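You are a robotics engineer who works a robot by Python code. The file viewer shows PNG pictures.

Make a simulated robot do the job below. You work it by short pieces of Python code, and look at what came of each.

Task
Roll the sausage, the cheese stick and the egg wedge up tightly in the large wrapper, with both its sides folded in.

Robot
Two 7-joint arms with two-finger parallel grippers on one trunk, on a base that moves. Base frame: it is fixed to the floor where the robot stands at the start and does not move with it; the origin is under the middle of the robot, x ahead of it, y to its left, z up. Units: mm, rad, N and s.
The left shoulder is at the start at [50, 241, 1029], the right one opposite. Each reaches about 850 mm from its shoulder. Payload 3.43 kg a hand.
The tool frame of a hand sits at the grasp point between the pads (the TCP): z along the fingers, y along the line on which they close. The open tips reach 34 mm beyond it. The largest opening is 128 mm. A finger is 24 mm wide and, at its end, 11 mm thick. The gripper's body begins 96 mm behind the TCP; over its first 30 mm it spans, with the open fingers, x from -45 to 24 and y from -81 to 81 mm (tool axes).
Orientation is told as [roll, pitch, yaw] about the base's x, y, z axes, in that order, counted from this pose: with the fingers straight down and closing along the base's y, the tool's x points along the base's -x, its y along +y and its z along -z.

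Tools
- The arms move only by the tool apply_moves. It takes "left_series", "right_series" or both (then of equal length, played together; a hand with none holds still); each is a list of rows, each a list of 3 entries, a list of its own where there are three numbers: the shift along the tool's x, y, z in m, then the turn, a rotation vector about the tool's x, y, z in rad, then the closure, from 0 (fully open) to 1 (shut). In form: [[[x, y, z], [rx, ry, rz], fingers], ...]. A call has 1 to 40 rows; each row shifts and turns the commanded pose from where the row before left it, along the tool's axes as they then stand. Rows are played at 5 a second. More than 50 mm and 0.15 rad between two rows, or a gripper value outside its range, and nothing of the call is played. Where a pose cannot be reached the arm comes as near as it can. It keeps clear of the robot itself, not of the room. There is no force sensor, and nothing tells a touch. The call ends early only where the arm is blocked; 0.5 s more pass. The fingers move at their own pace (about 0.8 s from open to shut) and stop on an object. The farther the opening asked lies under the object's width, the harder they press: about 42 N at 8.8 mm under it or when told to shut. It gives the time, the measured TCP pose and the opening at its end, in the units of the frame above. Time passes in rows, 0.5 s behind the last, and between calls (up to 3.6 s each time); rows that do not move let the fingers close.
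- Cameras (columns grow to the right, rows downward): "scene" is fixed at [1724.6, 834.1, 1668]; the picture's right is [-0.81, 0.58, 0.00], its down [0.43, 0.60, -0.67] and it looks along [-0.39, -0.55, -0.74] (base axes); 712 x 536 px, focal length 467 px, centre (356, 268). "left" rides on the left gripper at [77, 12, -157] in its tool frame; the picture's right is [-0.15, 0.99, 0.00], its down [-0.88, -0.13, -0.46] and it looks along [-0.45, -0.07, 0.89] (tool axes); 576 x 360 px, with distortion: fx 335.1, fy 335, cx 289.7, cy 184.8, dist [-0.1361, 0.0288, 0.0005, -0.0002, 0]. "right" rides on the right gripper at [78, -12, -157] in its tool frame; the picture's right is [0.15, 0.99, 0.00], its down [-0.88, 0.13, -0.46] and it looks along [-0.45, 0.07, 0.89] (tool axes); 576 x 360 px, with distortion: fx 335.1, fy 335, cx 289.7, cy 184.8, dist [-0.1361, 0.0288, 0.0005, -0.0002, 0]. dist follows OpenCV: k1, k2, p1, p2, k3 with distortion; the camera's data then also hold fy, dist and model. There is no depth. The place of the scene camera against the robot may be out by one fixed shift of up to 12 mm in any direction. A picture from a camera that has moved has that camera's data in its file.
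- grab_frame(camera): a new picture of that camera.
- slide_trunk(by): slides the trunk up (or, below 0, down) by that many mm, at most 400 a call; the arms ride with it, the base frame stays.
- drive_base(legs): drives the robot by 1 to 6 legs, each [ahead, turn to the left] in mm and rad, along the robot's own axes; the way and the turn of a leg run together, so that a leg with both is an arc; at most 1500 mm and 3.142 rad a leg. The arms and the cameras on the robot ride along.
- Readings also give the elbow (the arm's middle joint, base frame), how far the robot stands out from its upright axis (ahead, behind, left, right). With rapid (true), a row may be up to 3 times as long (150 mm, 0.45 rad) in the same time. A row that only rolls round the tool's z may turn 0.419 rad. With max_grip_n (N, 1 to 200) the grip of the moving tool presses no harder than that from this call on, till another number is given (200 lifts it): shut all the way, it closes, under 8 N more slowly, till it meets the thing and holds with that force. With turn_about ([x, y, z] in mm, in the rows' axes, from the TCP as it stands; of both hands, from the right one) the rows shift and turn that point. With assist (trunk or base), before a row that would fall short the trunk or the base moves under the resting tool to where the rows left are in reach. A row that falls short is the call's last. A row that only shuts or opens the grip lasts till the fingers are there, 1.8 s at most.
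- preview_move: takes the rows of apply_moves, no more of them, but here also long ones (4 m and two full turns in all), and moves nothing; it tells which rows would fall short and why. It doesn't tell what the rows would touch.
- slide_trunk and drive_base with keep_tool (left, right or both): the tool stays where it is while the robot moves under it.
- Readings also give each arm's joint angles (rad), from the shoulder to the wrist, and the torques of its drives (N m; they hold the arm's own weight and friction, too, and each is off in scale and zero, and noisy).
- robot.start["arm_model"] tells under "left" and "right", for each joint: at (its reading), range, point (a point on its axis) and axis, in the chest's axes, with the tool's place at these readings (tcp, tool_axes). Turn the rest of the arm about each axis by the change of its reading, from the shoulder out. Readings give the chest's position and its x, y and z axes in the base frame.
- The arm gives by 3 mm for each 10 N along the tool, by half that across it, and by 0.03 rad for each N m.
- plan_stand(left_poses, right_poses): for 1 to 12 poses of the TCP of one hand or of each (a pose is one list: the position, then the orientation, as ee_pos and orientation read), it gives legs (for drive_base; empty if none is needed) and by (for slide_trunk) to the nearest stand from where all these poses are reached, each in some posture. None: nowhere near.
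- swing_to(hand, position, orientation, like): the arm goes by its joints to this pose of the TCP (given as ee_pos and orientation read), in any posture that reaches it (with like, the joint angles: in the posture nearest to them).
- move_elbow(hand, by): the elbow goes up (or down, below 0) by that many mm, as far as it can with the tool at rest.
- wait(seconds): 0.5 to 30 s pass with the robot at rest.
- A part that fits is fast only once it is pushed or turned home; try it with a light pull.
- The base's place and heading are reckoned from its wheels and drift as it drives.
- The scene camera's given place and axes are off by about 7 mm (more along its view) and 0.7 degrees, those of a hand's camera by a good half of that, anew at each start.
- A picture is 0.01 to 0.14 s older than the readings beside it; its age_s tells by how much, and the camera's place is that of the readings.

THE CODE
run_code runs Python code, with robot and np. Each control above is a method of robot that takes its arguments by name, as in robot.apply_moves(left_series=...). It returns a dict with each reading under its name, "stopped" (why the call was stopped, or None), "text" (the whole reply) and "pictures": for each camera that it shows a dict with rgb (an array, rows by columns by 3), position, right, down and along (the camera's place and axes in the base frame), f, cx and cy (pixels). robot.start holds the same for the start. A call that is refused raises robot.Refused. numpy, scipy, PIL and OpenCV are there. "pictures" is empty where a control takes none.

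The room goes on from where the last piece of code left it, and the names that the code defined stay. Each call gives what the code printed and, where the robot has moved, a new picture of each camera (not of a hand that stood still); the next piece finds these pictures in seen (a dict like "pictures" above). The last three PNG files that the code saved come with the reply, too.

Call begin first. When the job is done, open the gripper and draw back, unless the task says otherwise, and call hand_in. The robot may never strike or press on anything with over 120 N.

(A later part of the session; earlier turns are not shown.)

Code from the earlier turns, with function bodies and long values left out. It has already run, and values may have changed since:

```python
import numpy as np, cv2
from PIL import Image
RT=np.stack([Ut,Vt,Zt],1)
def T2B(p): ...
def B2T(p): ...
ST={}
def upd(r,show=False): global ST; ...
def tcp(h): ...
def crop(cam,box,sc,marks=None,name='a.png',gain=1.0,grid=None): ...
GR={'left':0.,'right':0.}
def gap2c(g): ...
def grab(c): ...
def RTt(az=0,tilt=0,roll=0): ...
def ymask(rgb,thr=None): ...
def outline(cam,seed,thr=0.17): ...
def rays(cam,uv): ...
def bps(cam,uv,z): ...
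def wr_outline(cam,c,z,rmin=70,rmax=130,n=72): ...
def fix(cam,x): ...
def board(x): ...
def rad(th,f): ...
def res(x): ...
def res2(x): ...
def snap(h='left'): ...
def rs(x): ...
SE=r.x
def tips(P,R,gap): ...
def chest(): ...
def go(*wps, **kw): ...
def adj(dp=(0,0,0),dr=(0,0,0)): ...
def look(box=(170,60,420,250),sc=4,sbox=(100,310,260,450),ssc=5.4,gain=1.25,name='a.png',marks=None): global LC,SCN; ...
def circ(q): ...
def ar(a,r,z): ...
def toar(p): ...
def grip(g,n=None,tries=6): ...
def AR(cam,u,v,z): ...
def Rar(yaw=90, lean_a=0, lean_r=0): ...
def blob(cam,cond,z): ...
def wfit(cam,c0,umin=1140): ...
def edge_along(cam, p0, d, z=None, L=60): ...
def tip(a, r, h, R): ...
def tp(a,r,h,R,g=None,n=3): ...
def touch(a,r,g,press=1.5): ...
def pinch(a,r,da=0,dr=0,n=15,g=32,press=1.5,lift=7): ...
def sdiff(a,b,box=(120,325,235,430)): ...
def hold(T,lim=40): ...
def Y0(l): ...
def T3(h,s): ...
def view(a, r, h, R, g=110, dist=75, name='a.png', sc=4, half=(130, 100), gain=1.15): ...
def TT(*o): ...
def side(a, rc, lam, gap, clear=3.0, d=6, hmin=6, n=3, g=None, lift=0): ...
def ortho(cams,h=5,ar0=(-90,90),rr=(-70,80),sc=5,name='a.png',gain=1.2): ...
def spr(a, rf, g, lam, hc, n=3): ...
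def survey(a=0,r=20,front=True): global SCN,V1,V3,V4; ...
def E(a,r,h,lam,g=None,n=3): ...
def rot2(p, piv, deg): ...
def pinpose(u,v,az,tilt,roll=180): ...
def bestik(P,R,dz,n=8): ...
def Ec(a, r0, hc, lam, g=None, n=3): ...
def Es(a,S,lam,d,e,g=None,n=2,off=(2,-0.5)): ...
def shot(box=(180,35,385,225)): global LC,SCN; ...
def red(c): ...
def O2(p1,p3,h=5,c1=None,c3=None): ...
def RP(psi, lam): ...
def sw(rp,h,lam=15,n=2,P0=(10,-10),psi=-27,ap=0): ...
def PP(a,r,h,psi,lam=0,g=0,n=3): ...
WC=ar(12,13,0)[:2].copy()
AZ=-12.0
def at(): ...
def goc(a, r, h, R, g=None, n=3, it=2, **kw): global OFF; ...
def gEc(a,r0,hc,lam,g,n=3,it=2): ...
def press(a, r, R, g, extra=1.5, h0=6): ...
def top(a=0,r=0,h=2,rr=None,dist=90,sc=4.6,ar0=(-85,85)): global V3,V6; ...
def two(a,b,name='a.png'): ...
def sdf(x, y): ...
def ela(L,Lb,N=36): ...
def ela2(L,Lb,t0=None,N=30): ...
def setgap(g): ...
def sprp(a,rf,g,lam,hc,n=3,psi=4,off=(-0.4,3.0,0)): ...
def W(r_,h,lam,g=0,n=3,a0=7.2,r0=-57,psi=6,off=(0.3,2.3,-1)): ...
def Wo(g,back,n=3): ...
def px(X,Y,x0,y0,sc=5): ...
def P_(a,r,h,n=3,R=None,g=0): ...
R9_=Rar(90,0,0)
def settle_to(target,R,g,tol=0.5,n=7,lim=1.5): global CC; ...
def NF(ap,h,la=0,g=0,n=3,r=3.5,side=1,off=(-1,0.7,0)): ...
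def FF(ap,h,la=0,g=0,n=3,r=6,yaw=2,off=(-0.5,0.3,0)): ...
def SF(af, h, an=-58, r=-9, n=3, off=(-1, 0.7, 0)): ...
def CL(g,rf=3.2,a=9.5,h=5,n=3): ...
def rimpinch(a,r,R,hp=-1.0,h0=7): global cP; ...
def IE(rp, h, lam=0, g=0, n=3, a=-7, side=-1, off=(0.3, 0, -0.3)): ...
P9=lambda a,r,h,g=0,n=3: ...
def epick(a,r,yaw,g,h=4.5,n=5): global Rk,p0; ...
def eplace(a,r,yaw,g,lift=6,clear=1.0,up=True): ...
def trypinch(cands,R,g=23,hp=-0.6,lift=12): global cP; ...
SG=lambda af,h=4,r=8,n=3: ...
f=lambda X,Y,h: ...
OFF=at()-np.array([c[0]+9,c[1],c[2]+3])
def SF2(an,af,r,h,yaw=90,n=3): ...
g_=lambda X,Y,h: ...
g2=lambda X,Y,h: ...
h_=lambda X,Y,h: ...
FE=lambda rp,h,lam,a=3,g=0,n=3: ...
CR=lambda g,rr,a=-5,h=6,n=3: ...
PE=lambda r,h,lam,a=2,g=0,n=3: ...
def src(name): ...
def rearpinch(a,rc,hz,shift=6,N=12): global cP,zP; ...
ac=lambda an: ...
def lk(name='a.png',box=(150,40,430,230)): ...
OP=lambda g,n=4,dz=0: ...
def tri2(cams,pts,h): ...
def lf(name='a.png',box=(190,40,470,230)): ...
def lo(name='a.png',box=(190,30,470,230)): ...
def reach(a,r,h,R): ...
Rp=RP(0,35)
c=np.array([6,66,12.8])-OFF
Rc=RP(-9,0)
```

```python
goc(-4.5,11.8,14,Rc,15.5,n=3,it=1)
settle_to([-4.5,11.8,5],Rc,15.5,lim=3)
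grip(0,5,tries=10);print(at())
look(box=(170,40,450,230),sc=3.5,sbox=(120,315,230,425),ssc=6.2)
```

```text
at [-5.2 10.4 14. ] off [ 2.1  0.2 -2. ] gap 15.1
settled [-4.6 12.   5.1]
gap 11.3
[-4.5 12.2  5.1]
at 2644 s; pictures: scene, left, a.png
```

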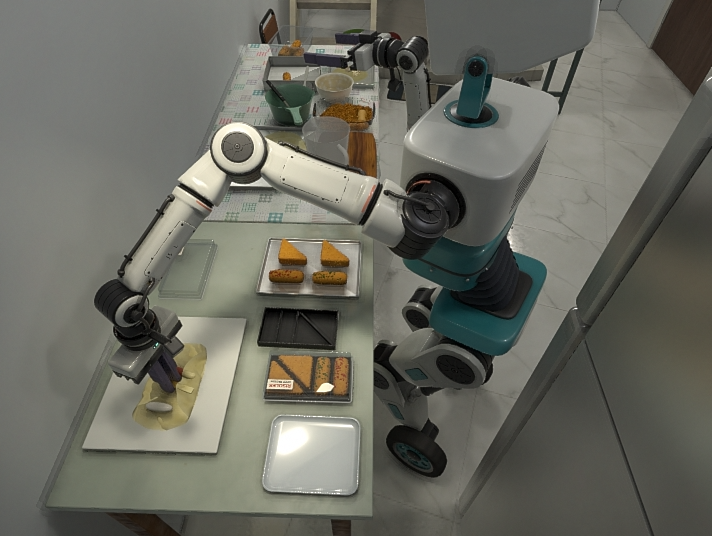

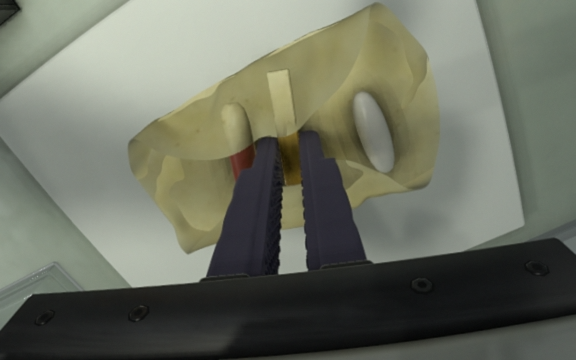

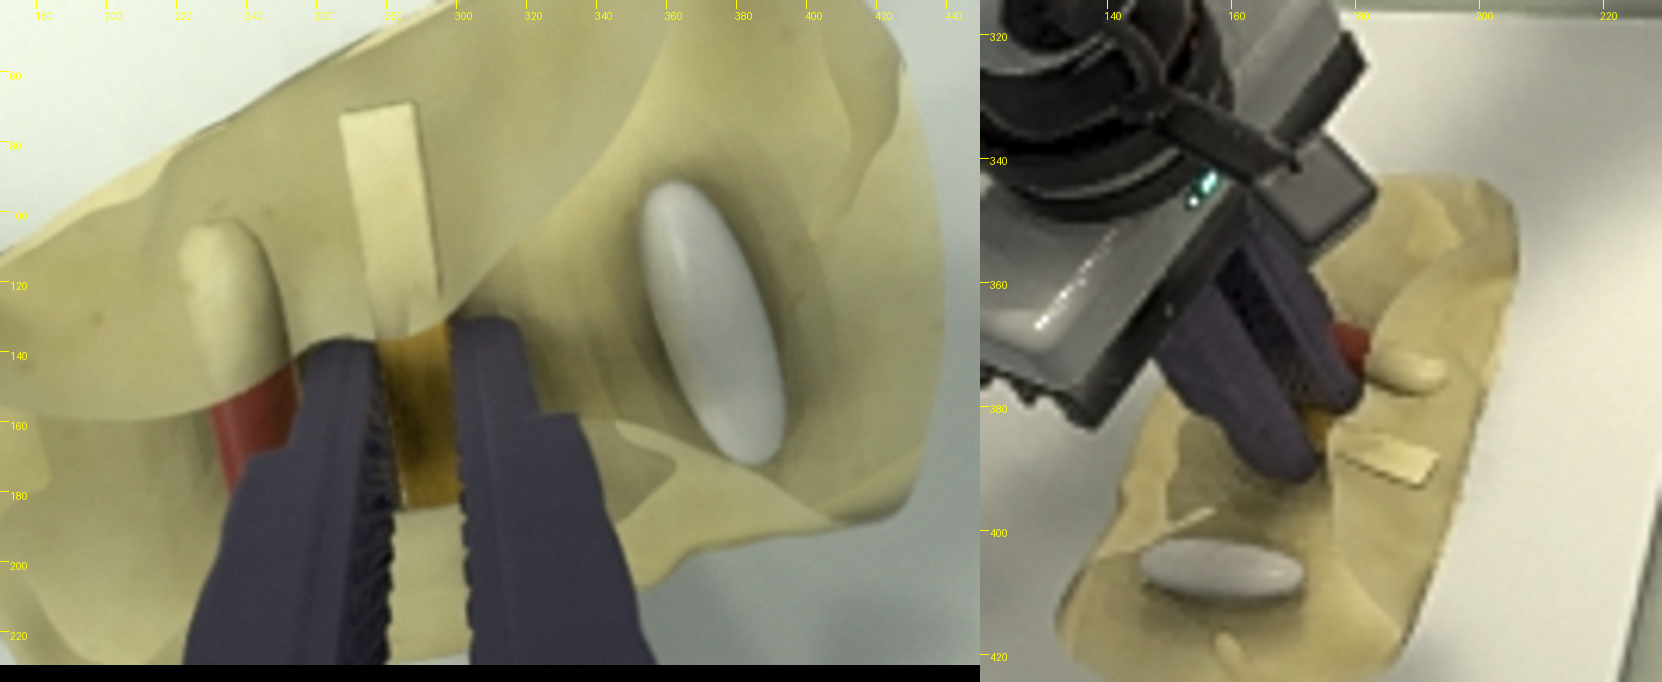

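```python
c=CC.copy()
go(tp(c[0],c[1],c[2]+1.8,Rc,0,2),tp(c[0]+6,c[1]-1.5,c[2]+1.8,RP(-6,0),0,5),quiet=True);print(at())
look(box=(170,40,450,230),sc=3.5,sbox=(120,315,230,425),ssc=6.2)
```

```text
[ 0.8 10.1  6.9]
at 2645 s; pictures: scene, left, a.png
```

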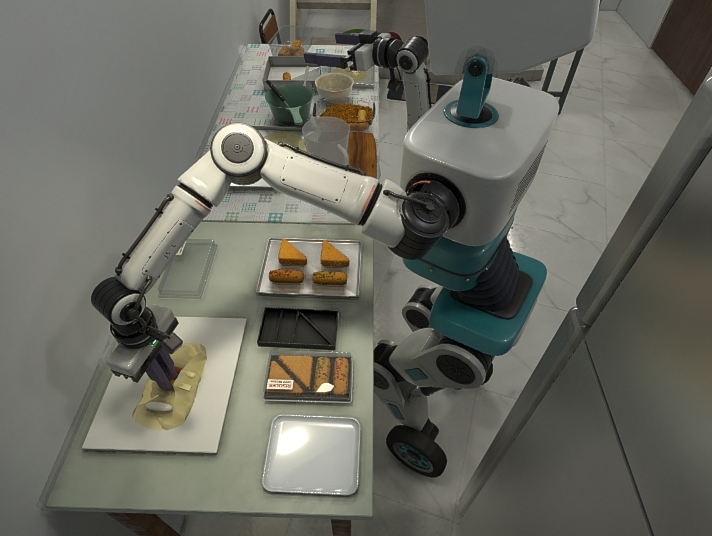

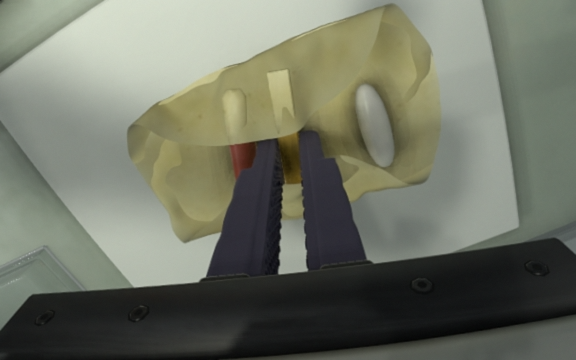

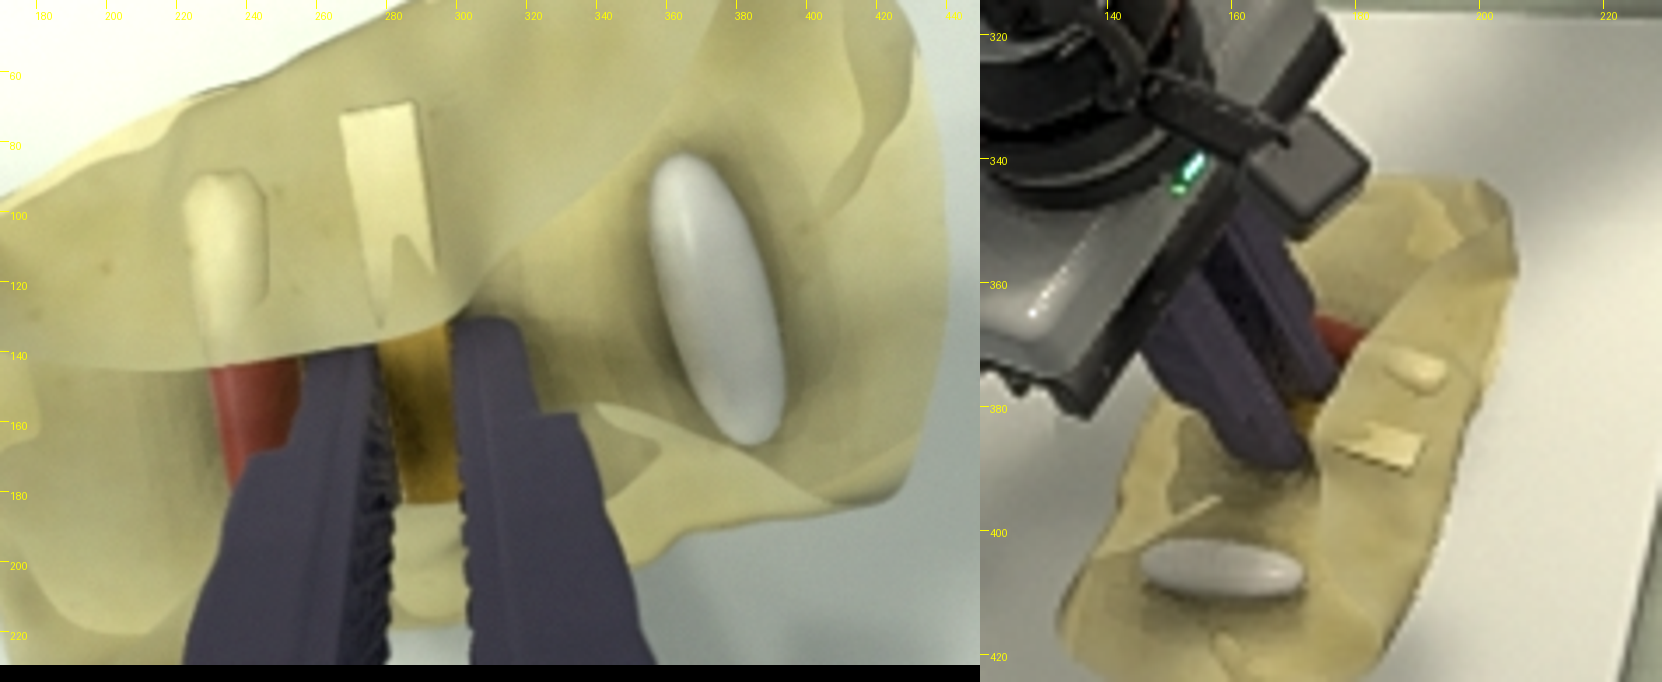

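```python
go(tp(c[0]+8,c[1]-1.5,c[2]+1.8,RP(4,0),0,6),tp(c[0]+8,c[1]-1.5,c[2]-0.3,RP(4,0),0,3),quiet=True);print(at())
setgap(15)
go(tp(c[0]+6.5,c[1]-1.5,c[2]+8,RP(4,0),15,4),tp(c[0]+6.5,c[1]-1.5,c[2]+30,RP(4,0),15,4),quiet=True)
go(tp(0,5,95,Y0(0),30,5),quiet=True,astep=0.14)
go(tp(0,0,95,Rar(90,0,0),60,6),quiet=True,astep=0.14)
top(-5,5,h=10)
```

```text
[2.2 9.7 5.8]
gap set 14.5
at 2656 s; pictures: scene, left, a.png
```

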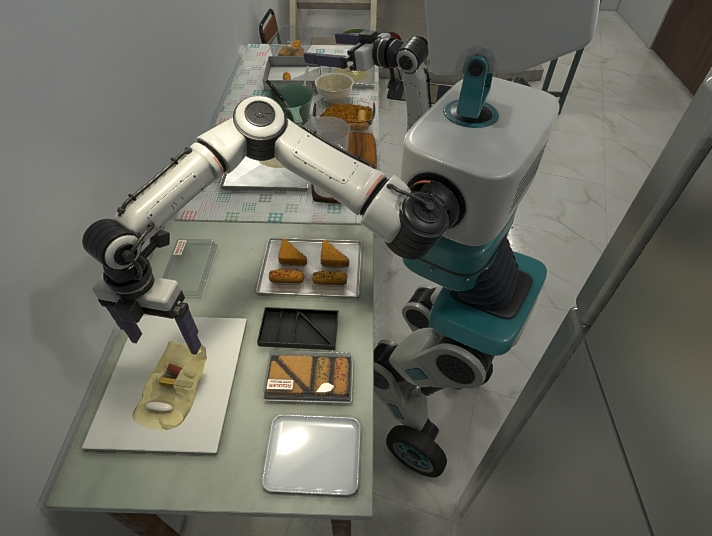

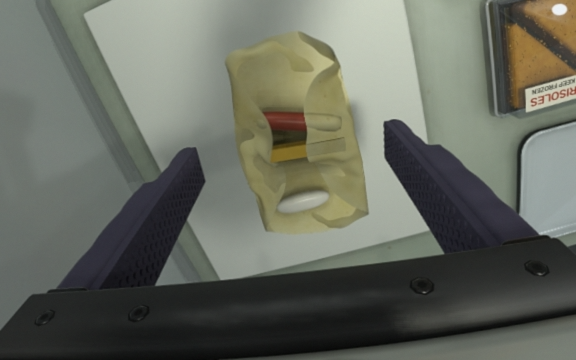

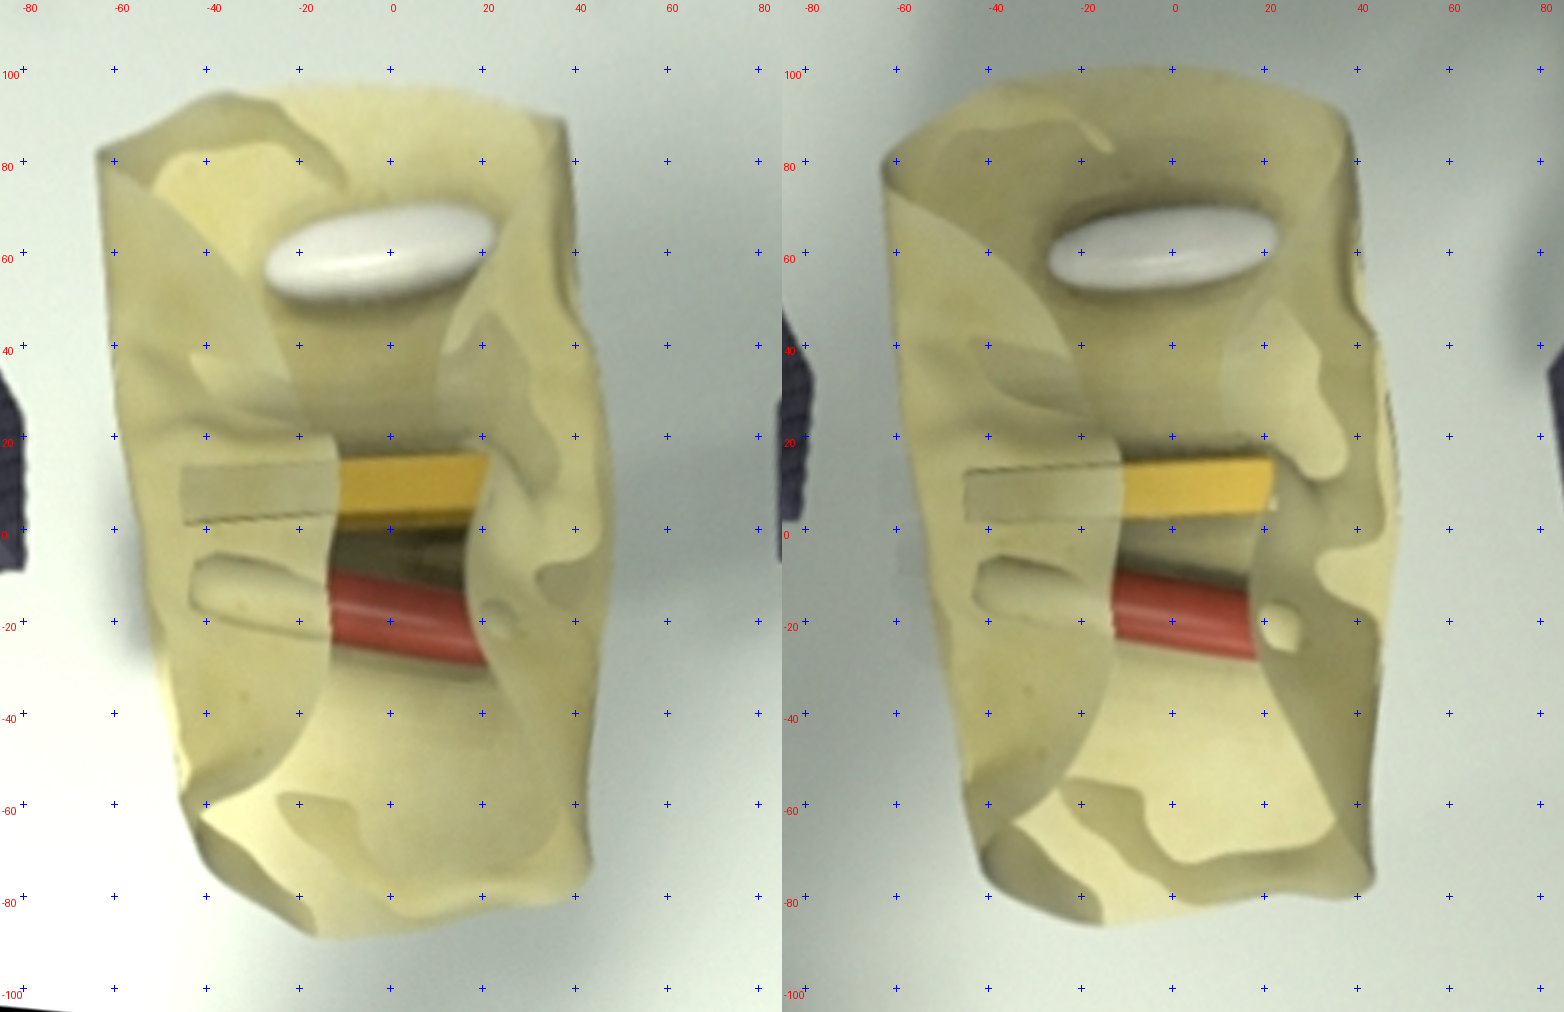

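```python
for k,v in ST.items():
    if k not in ('text','pictures') and not isinstance(v,dict): print(k,v)
print('board centre base',T2B(ar(0,0,793.2)),'RT',RT,'WC',WC,'AZ',AZ)
print('robot in table frame',B2T(np.array(ST.get('base_position',[0,0,0])[:2]+[0])) if 'base_position' in ST else None)
print(ST['text'])
```

```text
stopped None
t 2656.1
left_ee_pos [1732.3, 219.9, 924.4]
left_orientation [-0.003, -0.003, 0.723]
left_finger_gap 110.1
left_joint angles [1.934, 0.054, 1.794, 1.511, -1.953, -1.363, 0.457]
left_joint torques [11.92, -2.31, -5.5, -2.37, 0.14, -0.04, -0.13]
left_elbow [1438.5, 159.5, 1212.5]
right_ee_pos [1042.1, -196.9, 1123.3]
right_orientation [-0.007, -1.398, -1.218]
right_finger_gap 127.7
right_joint angles [0.641, 0.115, -0.15, 2.381, -0.024, -1.618, 0.187]
right_joint torques [7.87, 0.71, 2.06, 2.56, -0.2, 1.4, -0.04]
right_elbow [890.8, 57.5, 873.5]
trunk travel left (down, up) [-280.0, 121.0]
robot x, y, heading [1062.9, 382.6, -1.224]
stands out [575.0, 280.0, 619.0, 325.0]
chest position [1063.8, 384.1, 1109.3]
chest axes [[0.3424, -0.9396, 0.0002], [0.9396, 0.3424, -0.0005], [0.0004, 0.0003, 1.0]]
left hand out of reach, approached as far as the arm can row 1 (row 1: joint 3 at its end (1 is at the shoulder); short by 4.0 mm and 0.017 rad)
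right hand out of reach, approached as far as the arm can row 1
left joints allow a turn about the tool's z of [3.84, -2.618]
right joints allow a turn about the tool's z of [0.873, -5.061]
stopped in row 6 (left hand) the arm was blocked; the commanded pose is now the measured one
taken 
stopped in leg 2 the robot was blocked (the scanner: something stands in the base's way); the commanded pose is now the measured one
board centre base [1752.35  233.91  793.2 ] RT [[ 0.8  0.6  0. ]
 [-0.6  0.8  0. ]
 [ 0.   0.   1. ]] WC [1254.7  1245.45] AZ -12.0
robot in table frame None
Traceback (most recent call last):
  File "code452", line 5, in <module>
    print(ST['text'])
          ~~^^^^^^^^
KeyError: 'text'
at 2656 s; pictures: none, as the robot has not moved
```

```python
import linecache
Rv=Rar(90,0,12)
A0=view(20,-40,8,Rv,dist=45,g=100,name=None);S0=fix(grab('scene'),SE)
go(tp(40,-45,50,R9_,0,4),quiet=True,max_grip_n=20)
goc(40,-45,22,R9_,0,n=3,it=1)
goc(41,-45,6,R9_,0,n=6,it=1)
c=np.array([41,-45,6])-OFF
for hh in (2,0,-2,-3.5):
    go(tp(c[0],c[1],hh-OFF[2],R9_,0,2),quiet=True);print(hh,at())
upd(robot.wait(seconds=3));S1=fix(grab('scene'),SE)
go(tp(c[0],c[1],10,R9_,0,4),tp(c[0],c[1],45,R9_,0,4),quiet=True)
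go(tp(30,-45,60,R9_,100,3),quiet=True,max_grip_n=200)
A1=view(20,-40,8,Rv,dist=45,g=100,name=None);S2=fix(grab('scene'),SE)
ims=[crop(c_,(170,60,400,270),3.4,name=None,gain=1.2,grid=20) for c_ in (A0,A1)]
I=Image.new('RGB',(ims[0].width*2,ims[0].height));I.paste(ims[0],(0,0));I.paste(ims[1],(ims[0].width,0));I.save('a.png')
```

```text
at [ 39.4 -44.3  23.3] off [ 1.5  0.9 -0.7] gap 52.0
at [ 41.3 -44.3   3.9] off [ 1.8  1.6 -2.8] gap 16.0
2 [ 41.9 -45.4   3.6]
0 [ 41.9 -46.5   1.5]
-2 [ 41.4 -45.    0. ]
-3.5 [ 41.5 -45.   -0.2]
at 2673 s; pictures: scene, left, a.png
```

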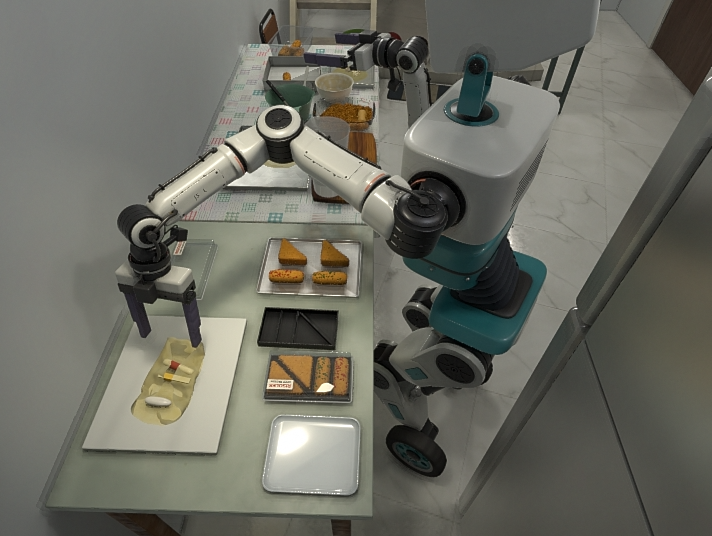

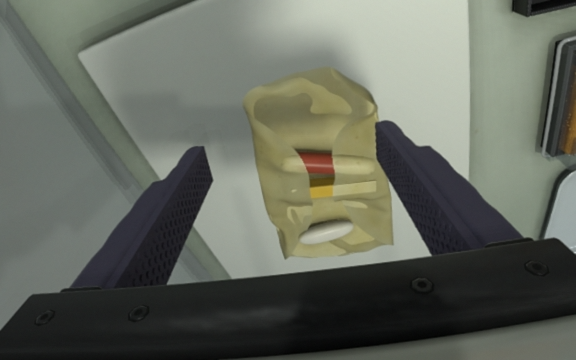

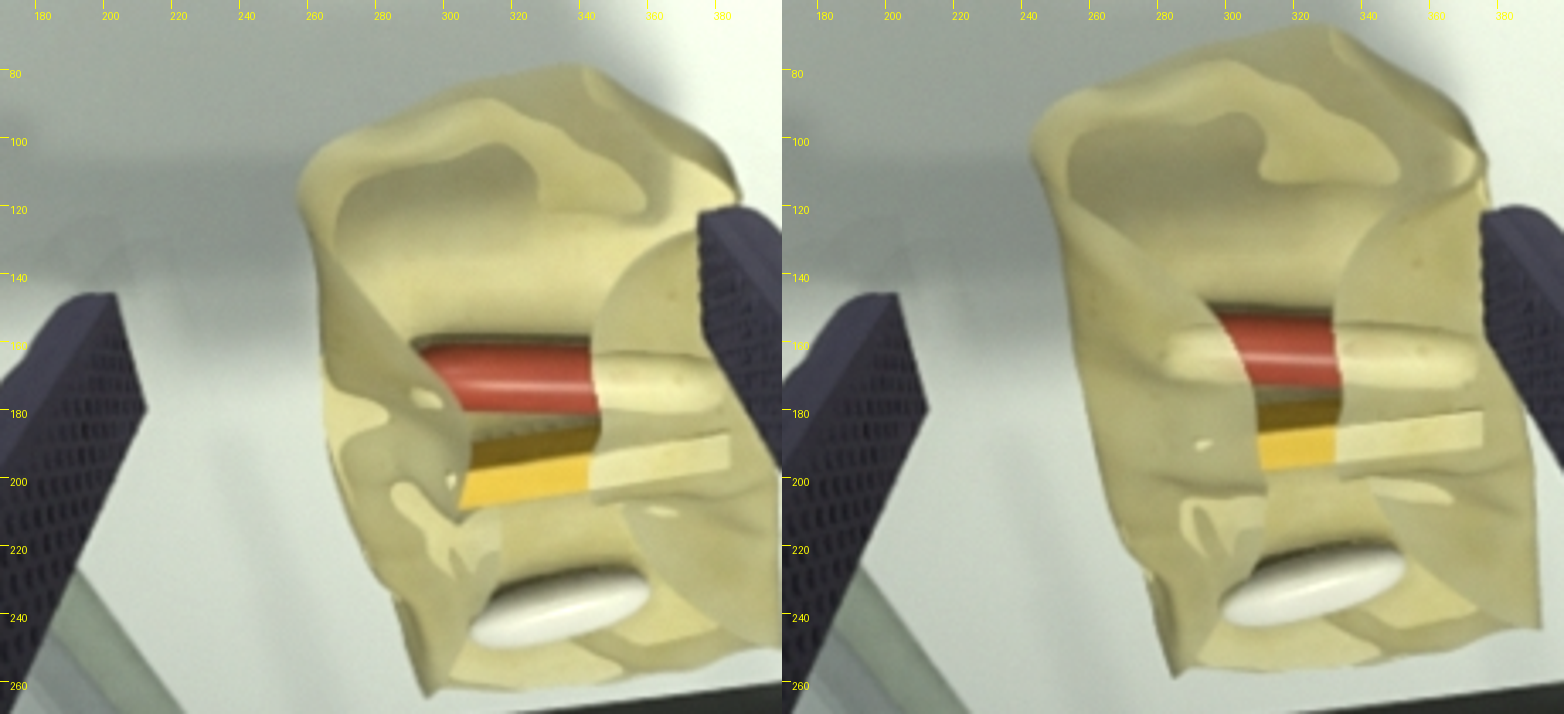

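```python
top(-5,5,h=10)
ims=[crop(c_,(115,325,235,440),4.4,name=None,gain=1.15,grid=20) for c_ in (S0,S1,S2)]
I=Image.new('RGB',(ims[0].width*3,ims[0].height))
for i,m in enumerate(ims): I.paste(m,(i*ims[0].width,0))
I.save('b.png')
```

```text
at 2675 s; pictures: scene, left, a.png, b.png
```

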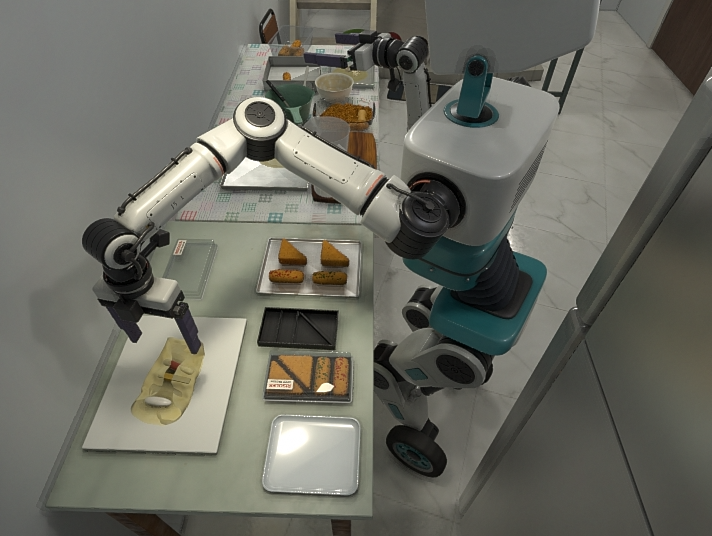

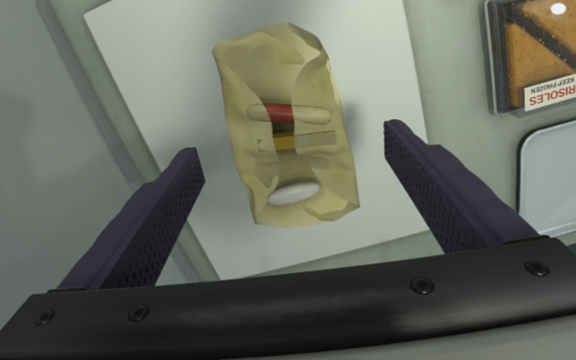

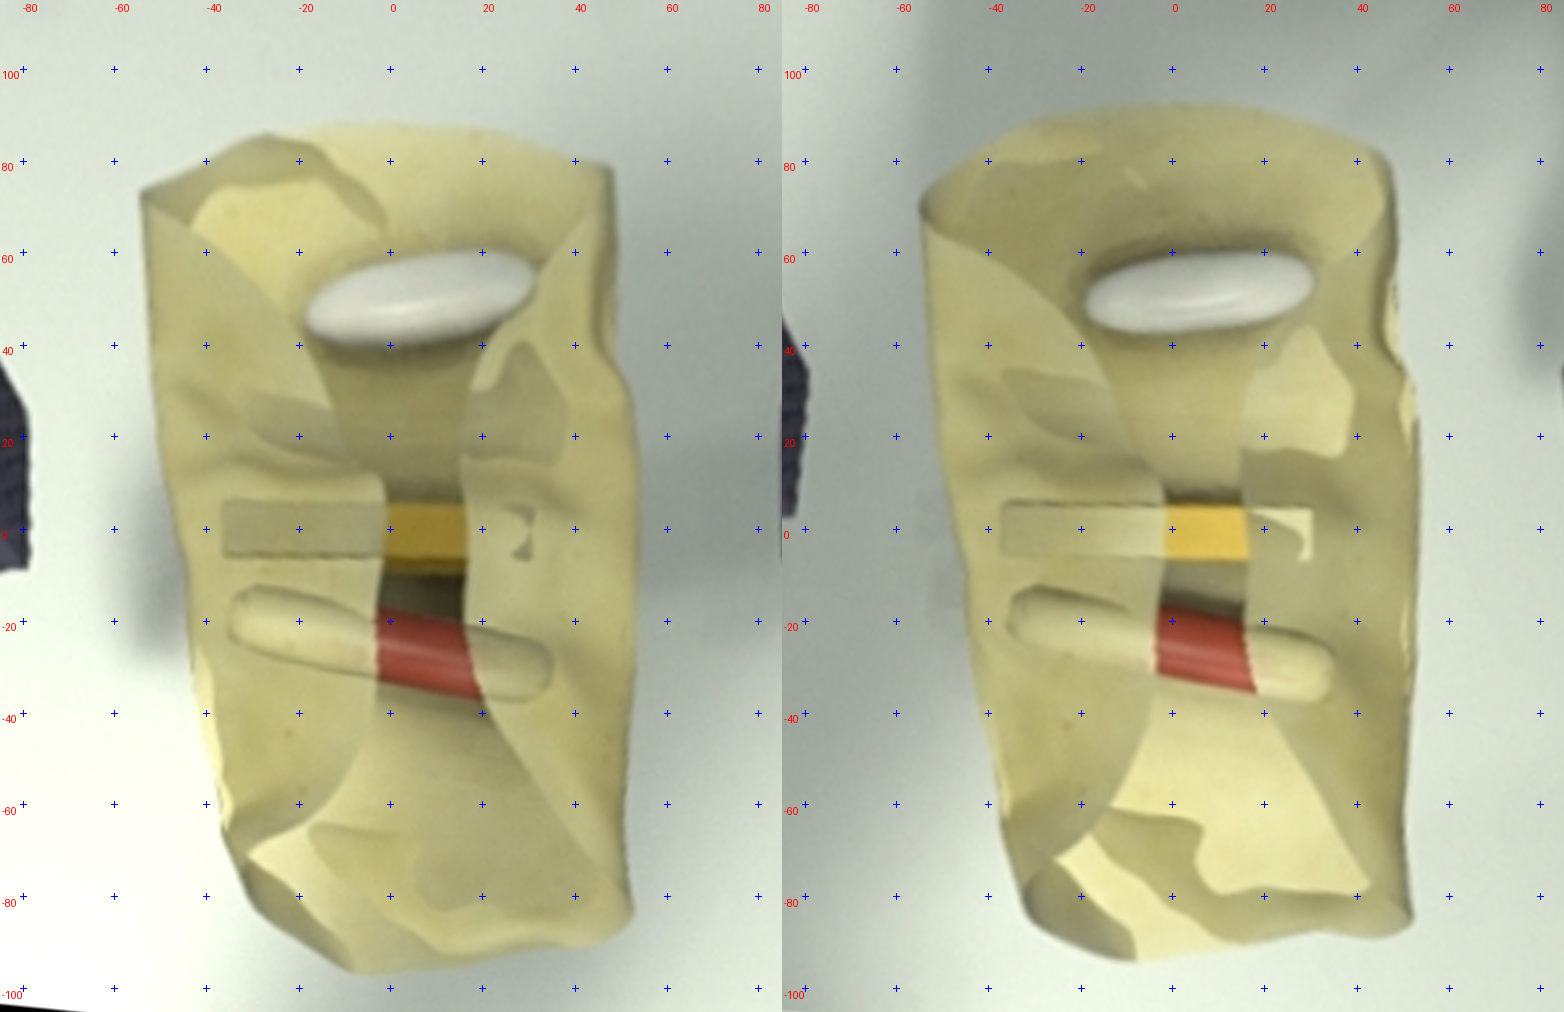

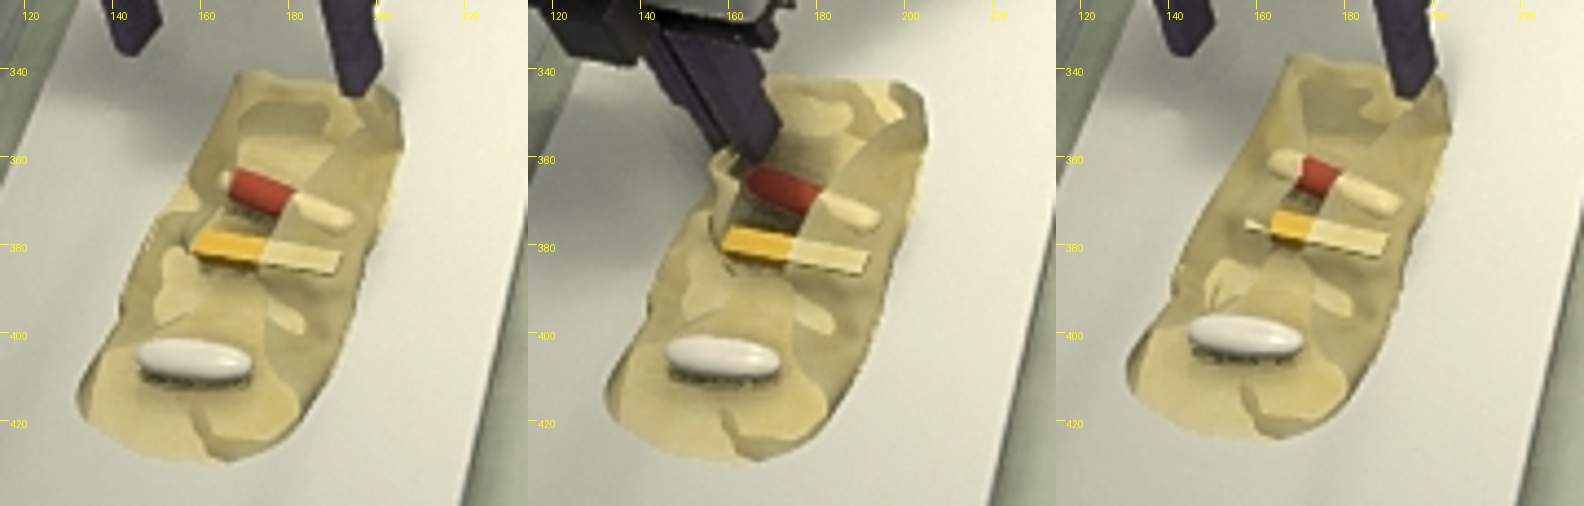

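```python
Rs=RP(3,0)
go(tp(7,-16,95,R9_,52,3),quiet=True,max_grip_n=200)
go(tp(7,-16,95,Rs,52,6),quiet=True,astep=0.14)
setgap(50)
goc(7,-16,28,Rs,50,n=4,it=2)
goc(7,-16,9,Rs,50,n=4,it=1)
settle_to([7,-16,5.5],Rs,50,lim=2)
look(box=(170,40,450,230),sc=3.5,sbox=(120,315,230,425),ssc=6.2,name='b.png')
c=CC.copy()
go(tp(c[0],c[1]+3.5,c[2],Rs,41,4),tp(c[0],c[1]+4,c[2],Rs,34,4),tp(c[0],c[1]+3.2,c[2],Rs,29,4),quiet=True,max_grip_n=3)
grip(20,3,tries=6);print(at())
look(box=(170,40,450,230),sc=3.5,sbox=(120,315,230,425),ssc=6.2)
```

```text
gap set 49.9
at [  6.4 -14.7  25.4] off [ 2.5  0.7 -4.4] gap 49.9
at [  5.9 -17.1   9.5] off [ 1.4 -0.4 -3.9] gap 49.9
settled [  6.7 -15.    4.5]
gap 26.0
[  7.6 -11.1   5.7]
at 2691 s; pictures: scene, left, b.png, a.png
```

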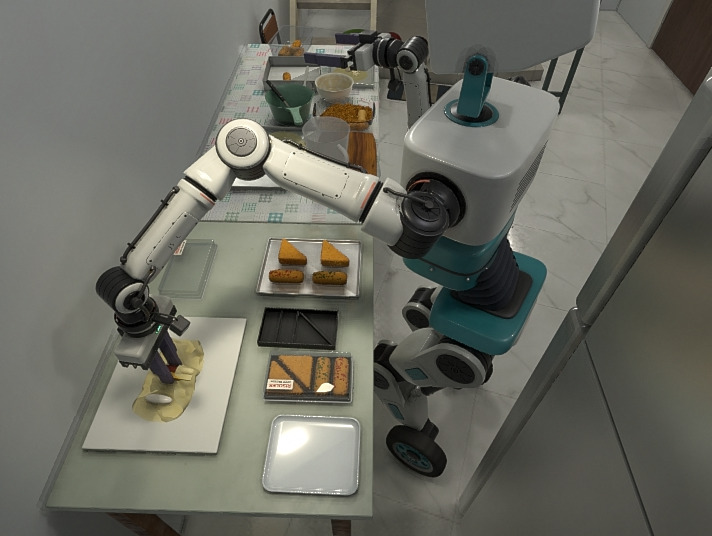

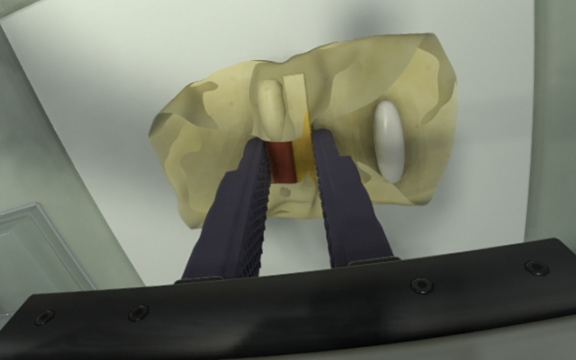

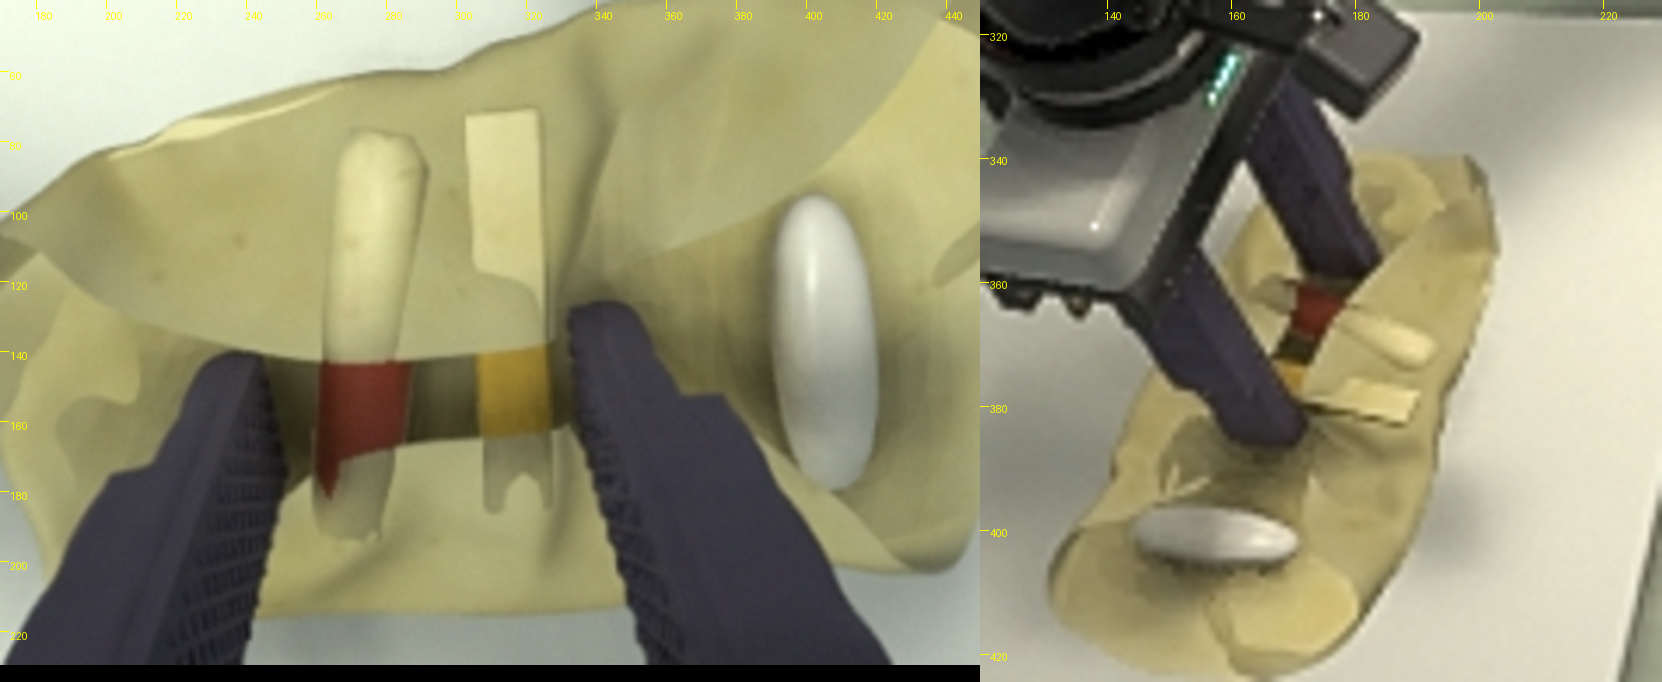

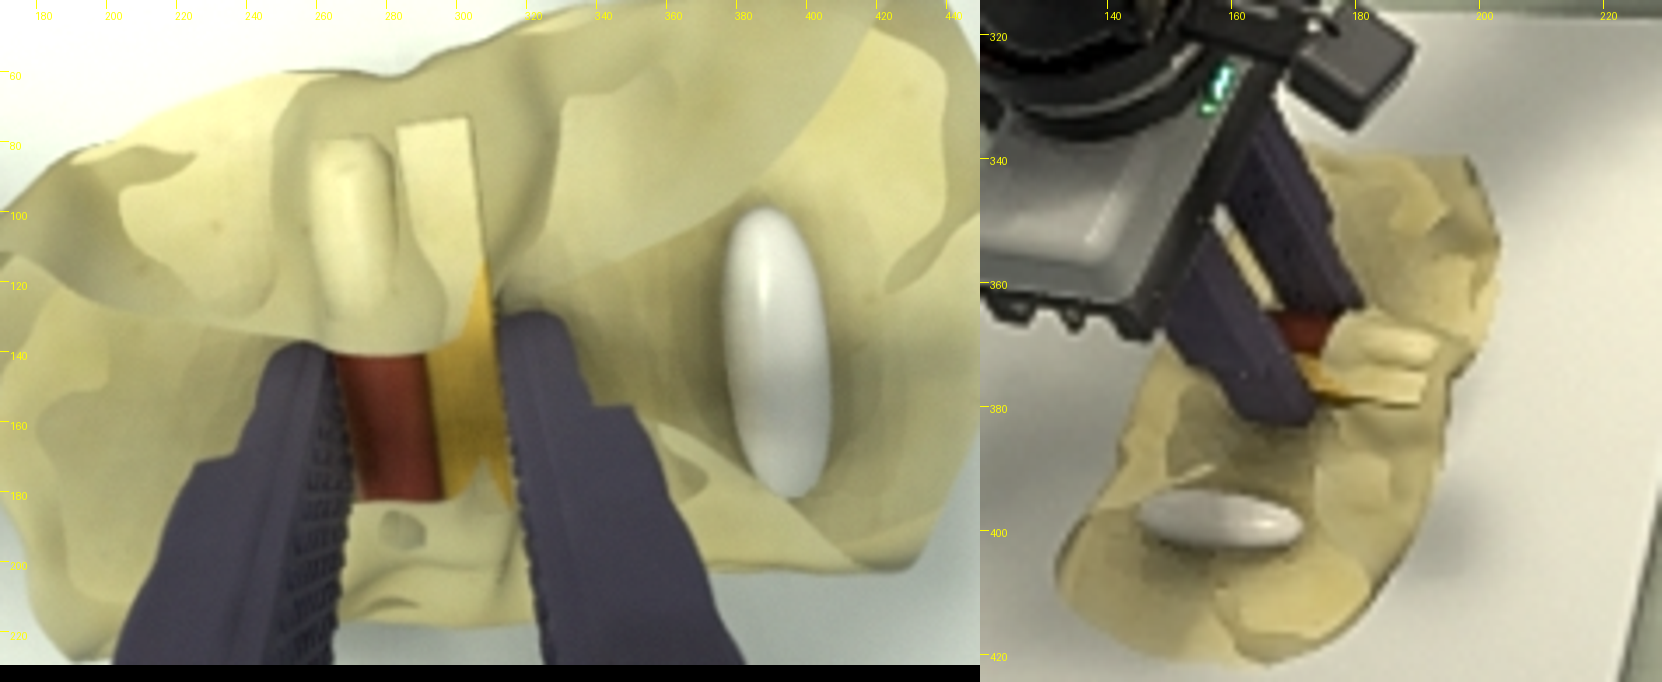

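```python
c=np.array([c[0],c[1]+3.2,c[2]])
upd(robot.apply_moves(left_series=[[[0,0,0],[0,0,0],gap2c(g)] for g in (30,32,33,33,33)],max_grip_n=10));GR['left']=gap2c(33);print(ST['left_finger_gap'])
go(tp(c[0],c[1],c[2]+10,Rs,34,4),tp(c[0],c[1],55,Rs,36,4),quiet=True)
def uptop(a=0,r=0,h=10,**kw):
    go(tp(a,r,95,tcp('left')[1],None,3),quiet=True,max_grip_n=200)
    go(tp(a,r,95,Rar(90,0,0),100,5),quiet=True,astep=0.14)
    top(a,r,h=h,**kw)
uptop(0,-5)
```

```text
32.3
at 2704 s; pictures: scene, left, a.png
```

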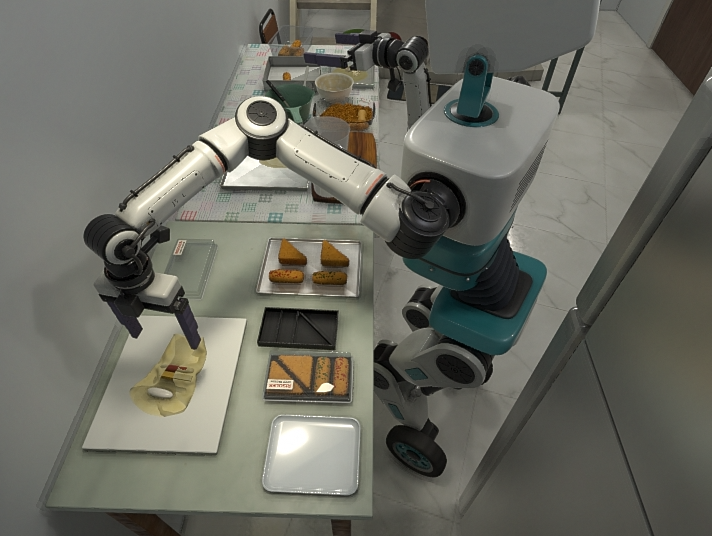

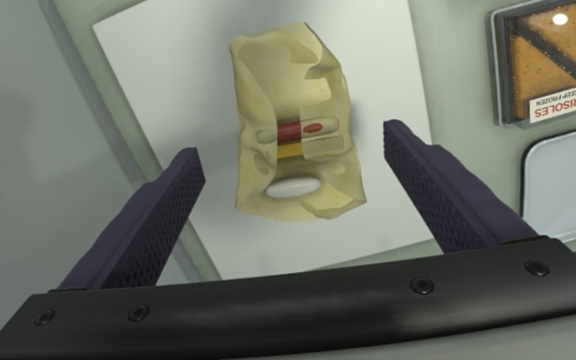

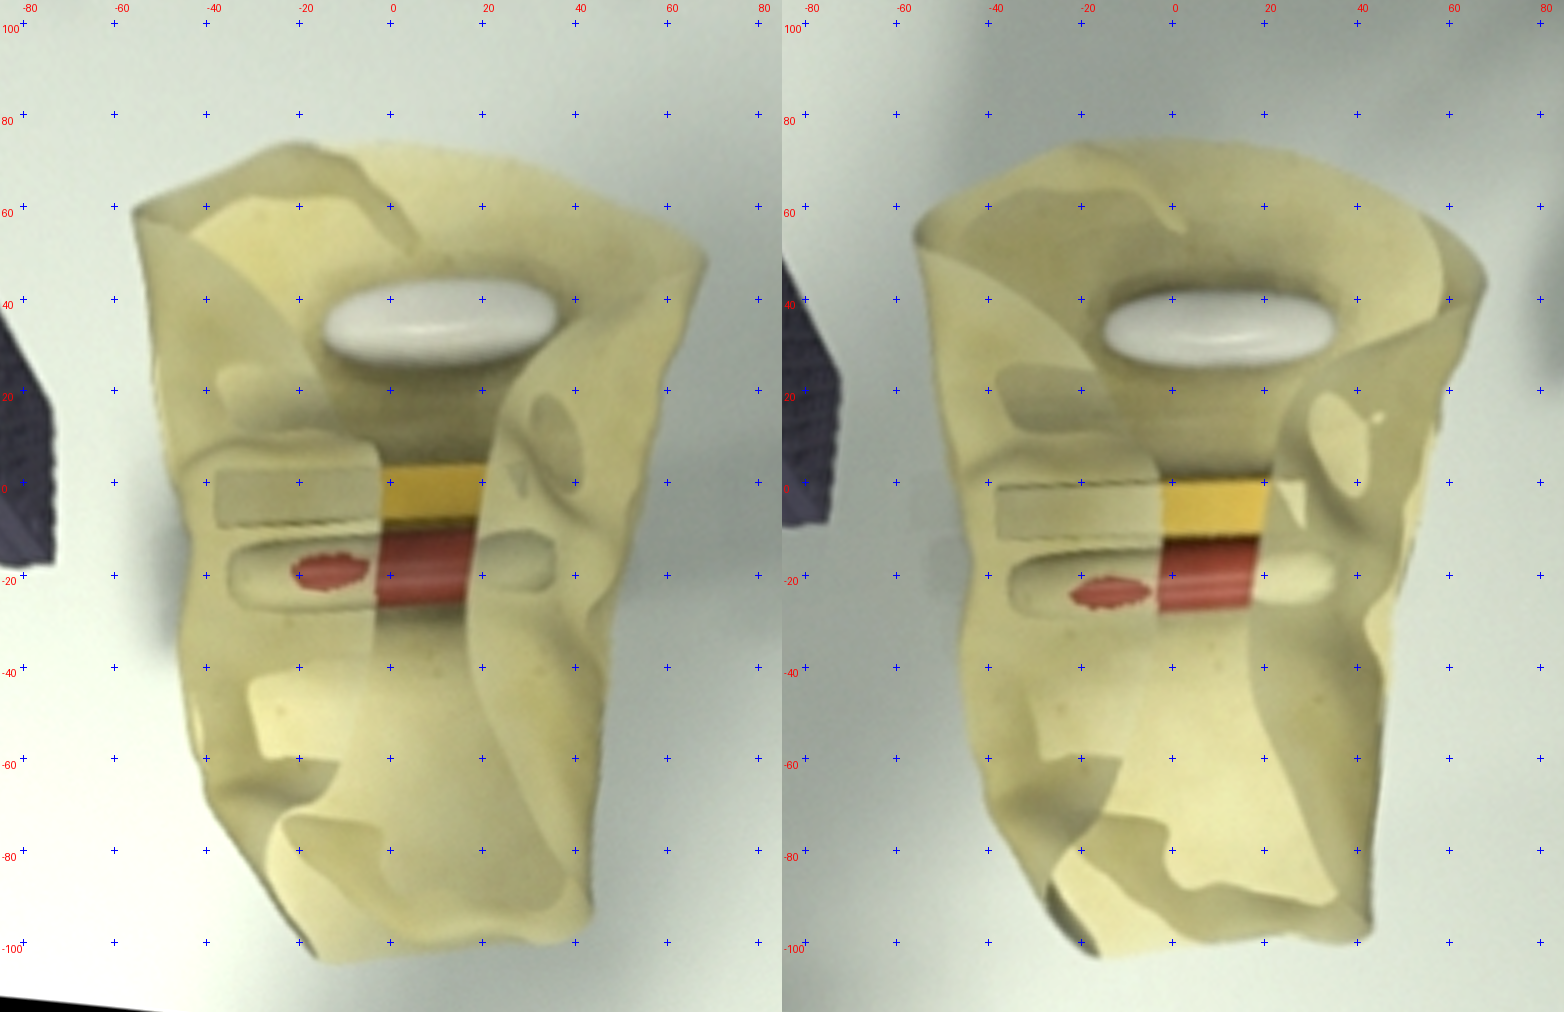

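```python
A0=view(0,-25,8,Rar(90,0,28),dist=60,g=110,name=None)
go(tp(0,-10,95,R9_,110,4),quiet=True,astep=0.14)
go(tp(0,-10,95,Y0(0),110,4),quiet=True,astep=0.14)
A1=view(0,-15,8,Rar(0,28,0),dist=60,g=120,name=None)
ims=[crop(A0,(190,70,410,270),3.6,name=None,gain=1.2,grid=20),crop(A1,(160,70,430,270),3.6,name=None,gain=1.2,grid=20)]
I=Image.new('RGB',(ims[0].width+ims[1].width,ims[0].height));I.paste(ims[0],(0,0));I.paste(ims[1],(ims[0].width,0));I.save('a.png')
print(ST['left_elbow'])
```

```text
[1427.6, 134.6, 1091.1]
at 2713 s; pictures: scene, left, a.png
```

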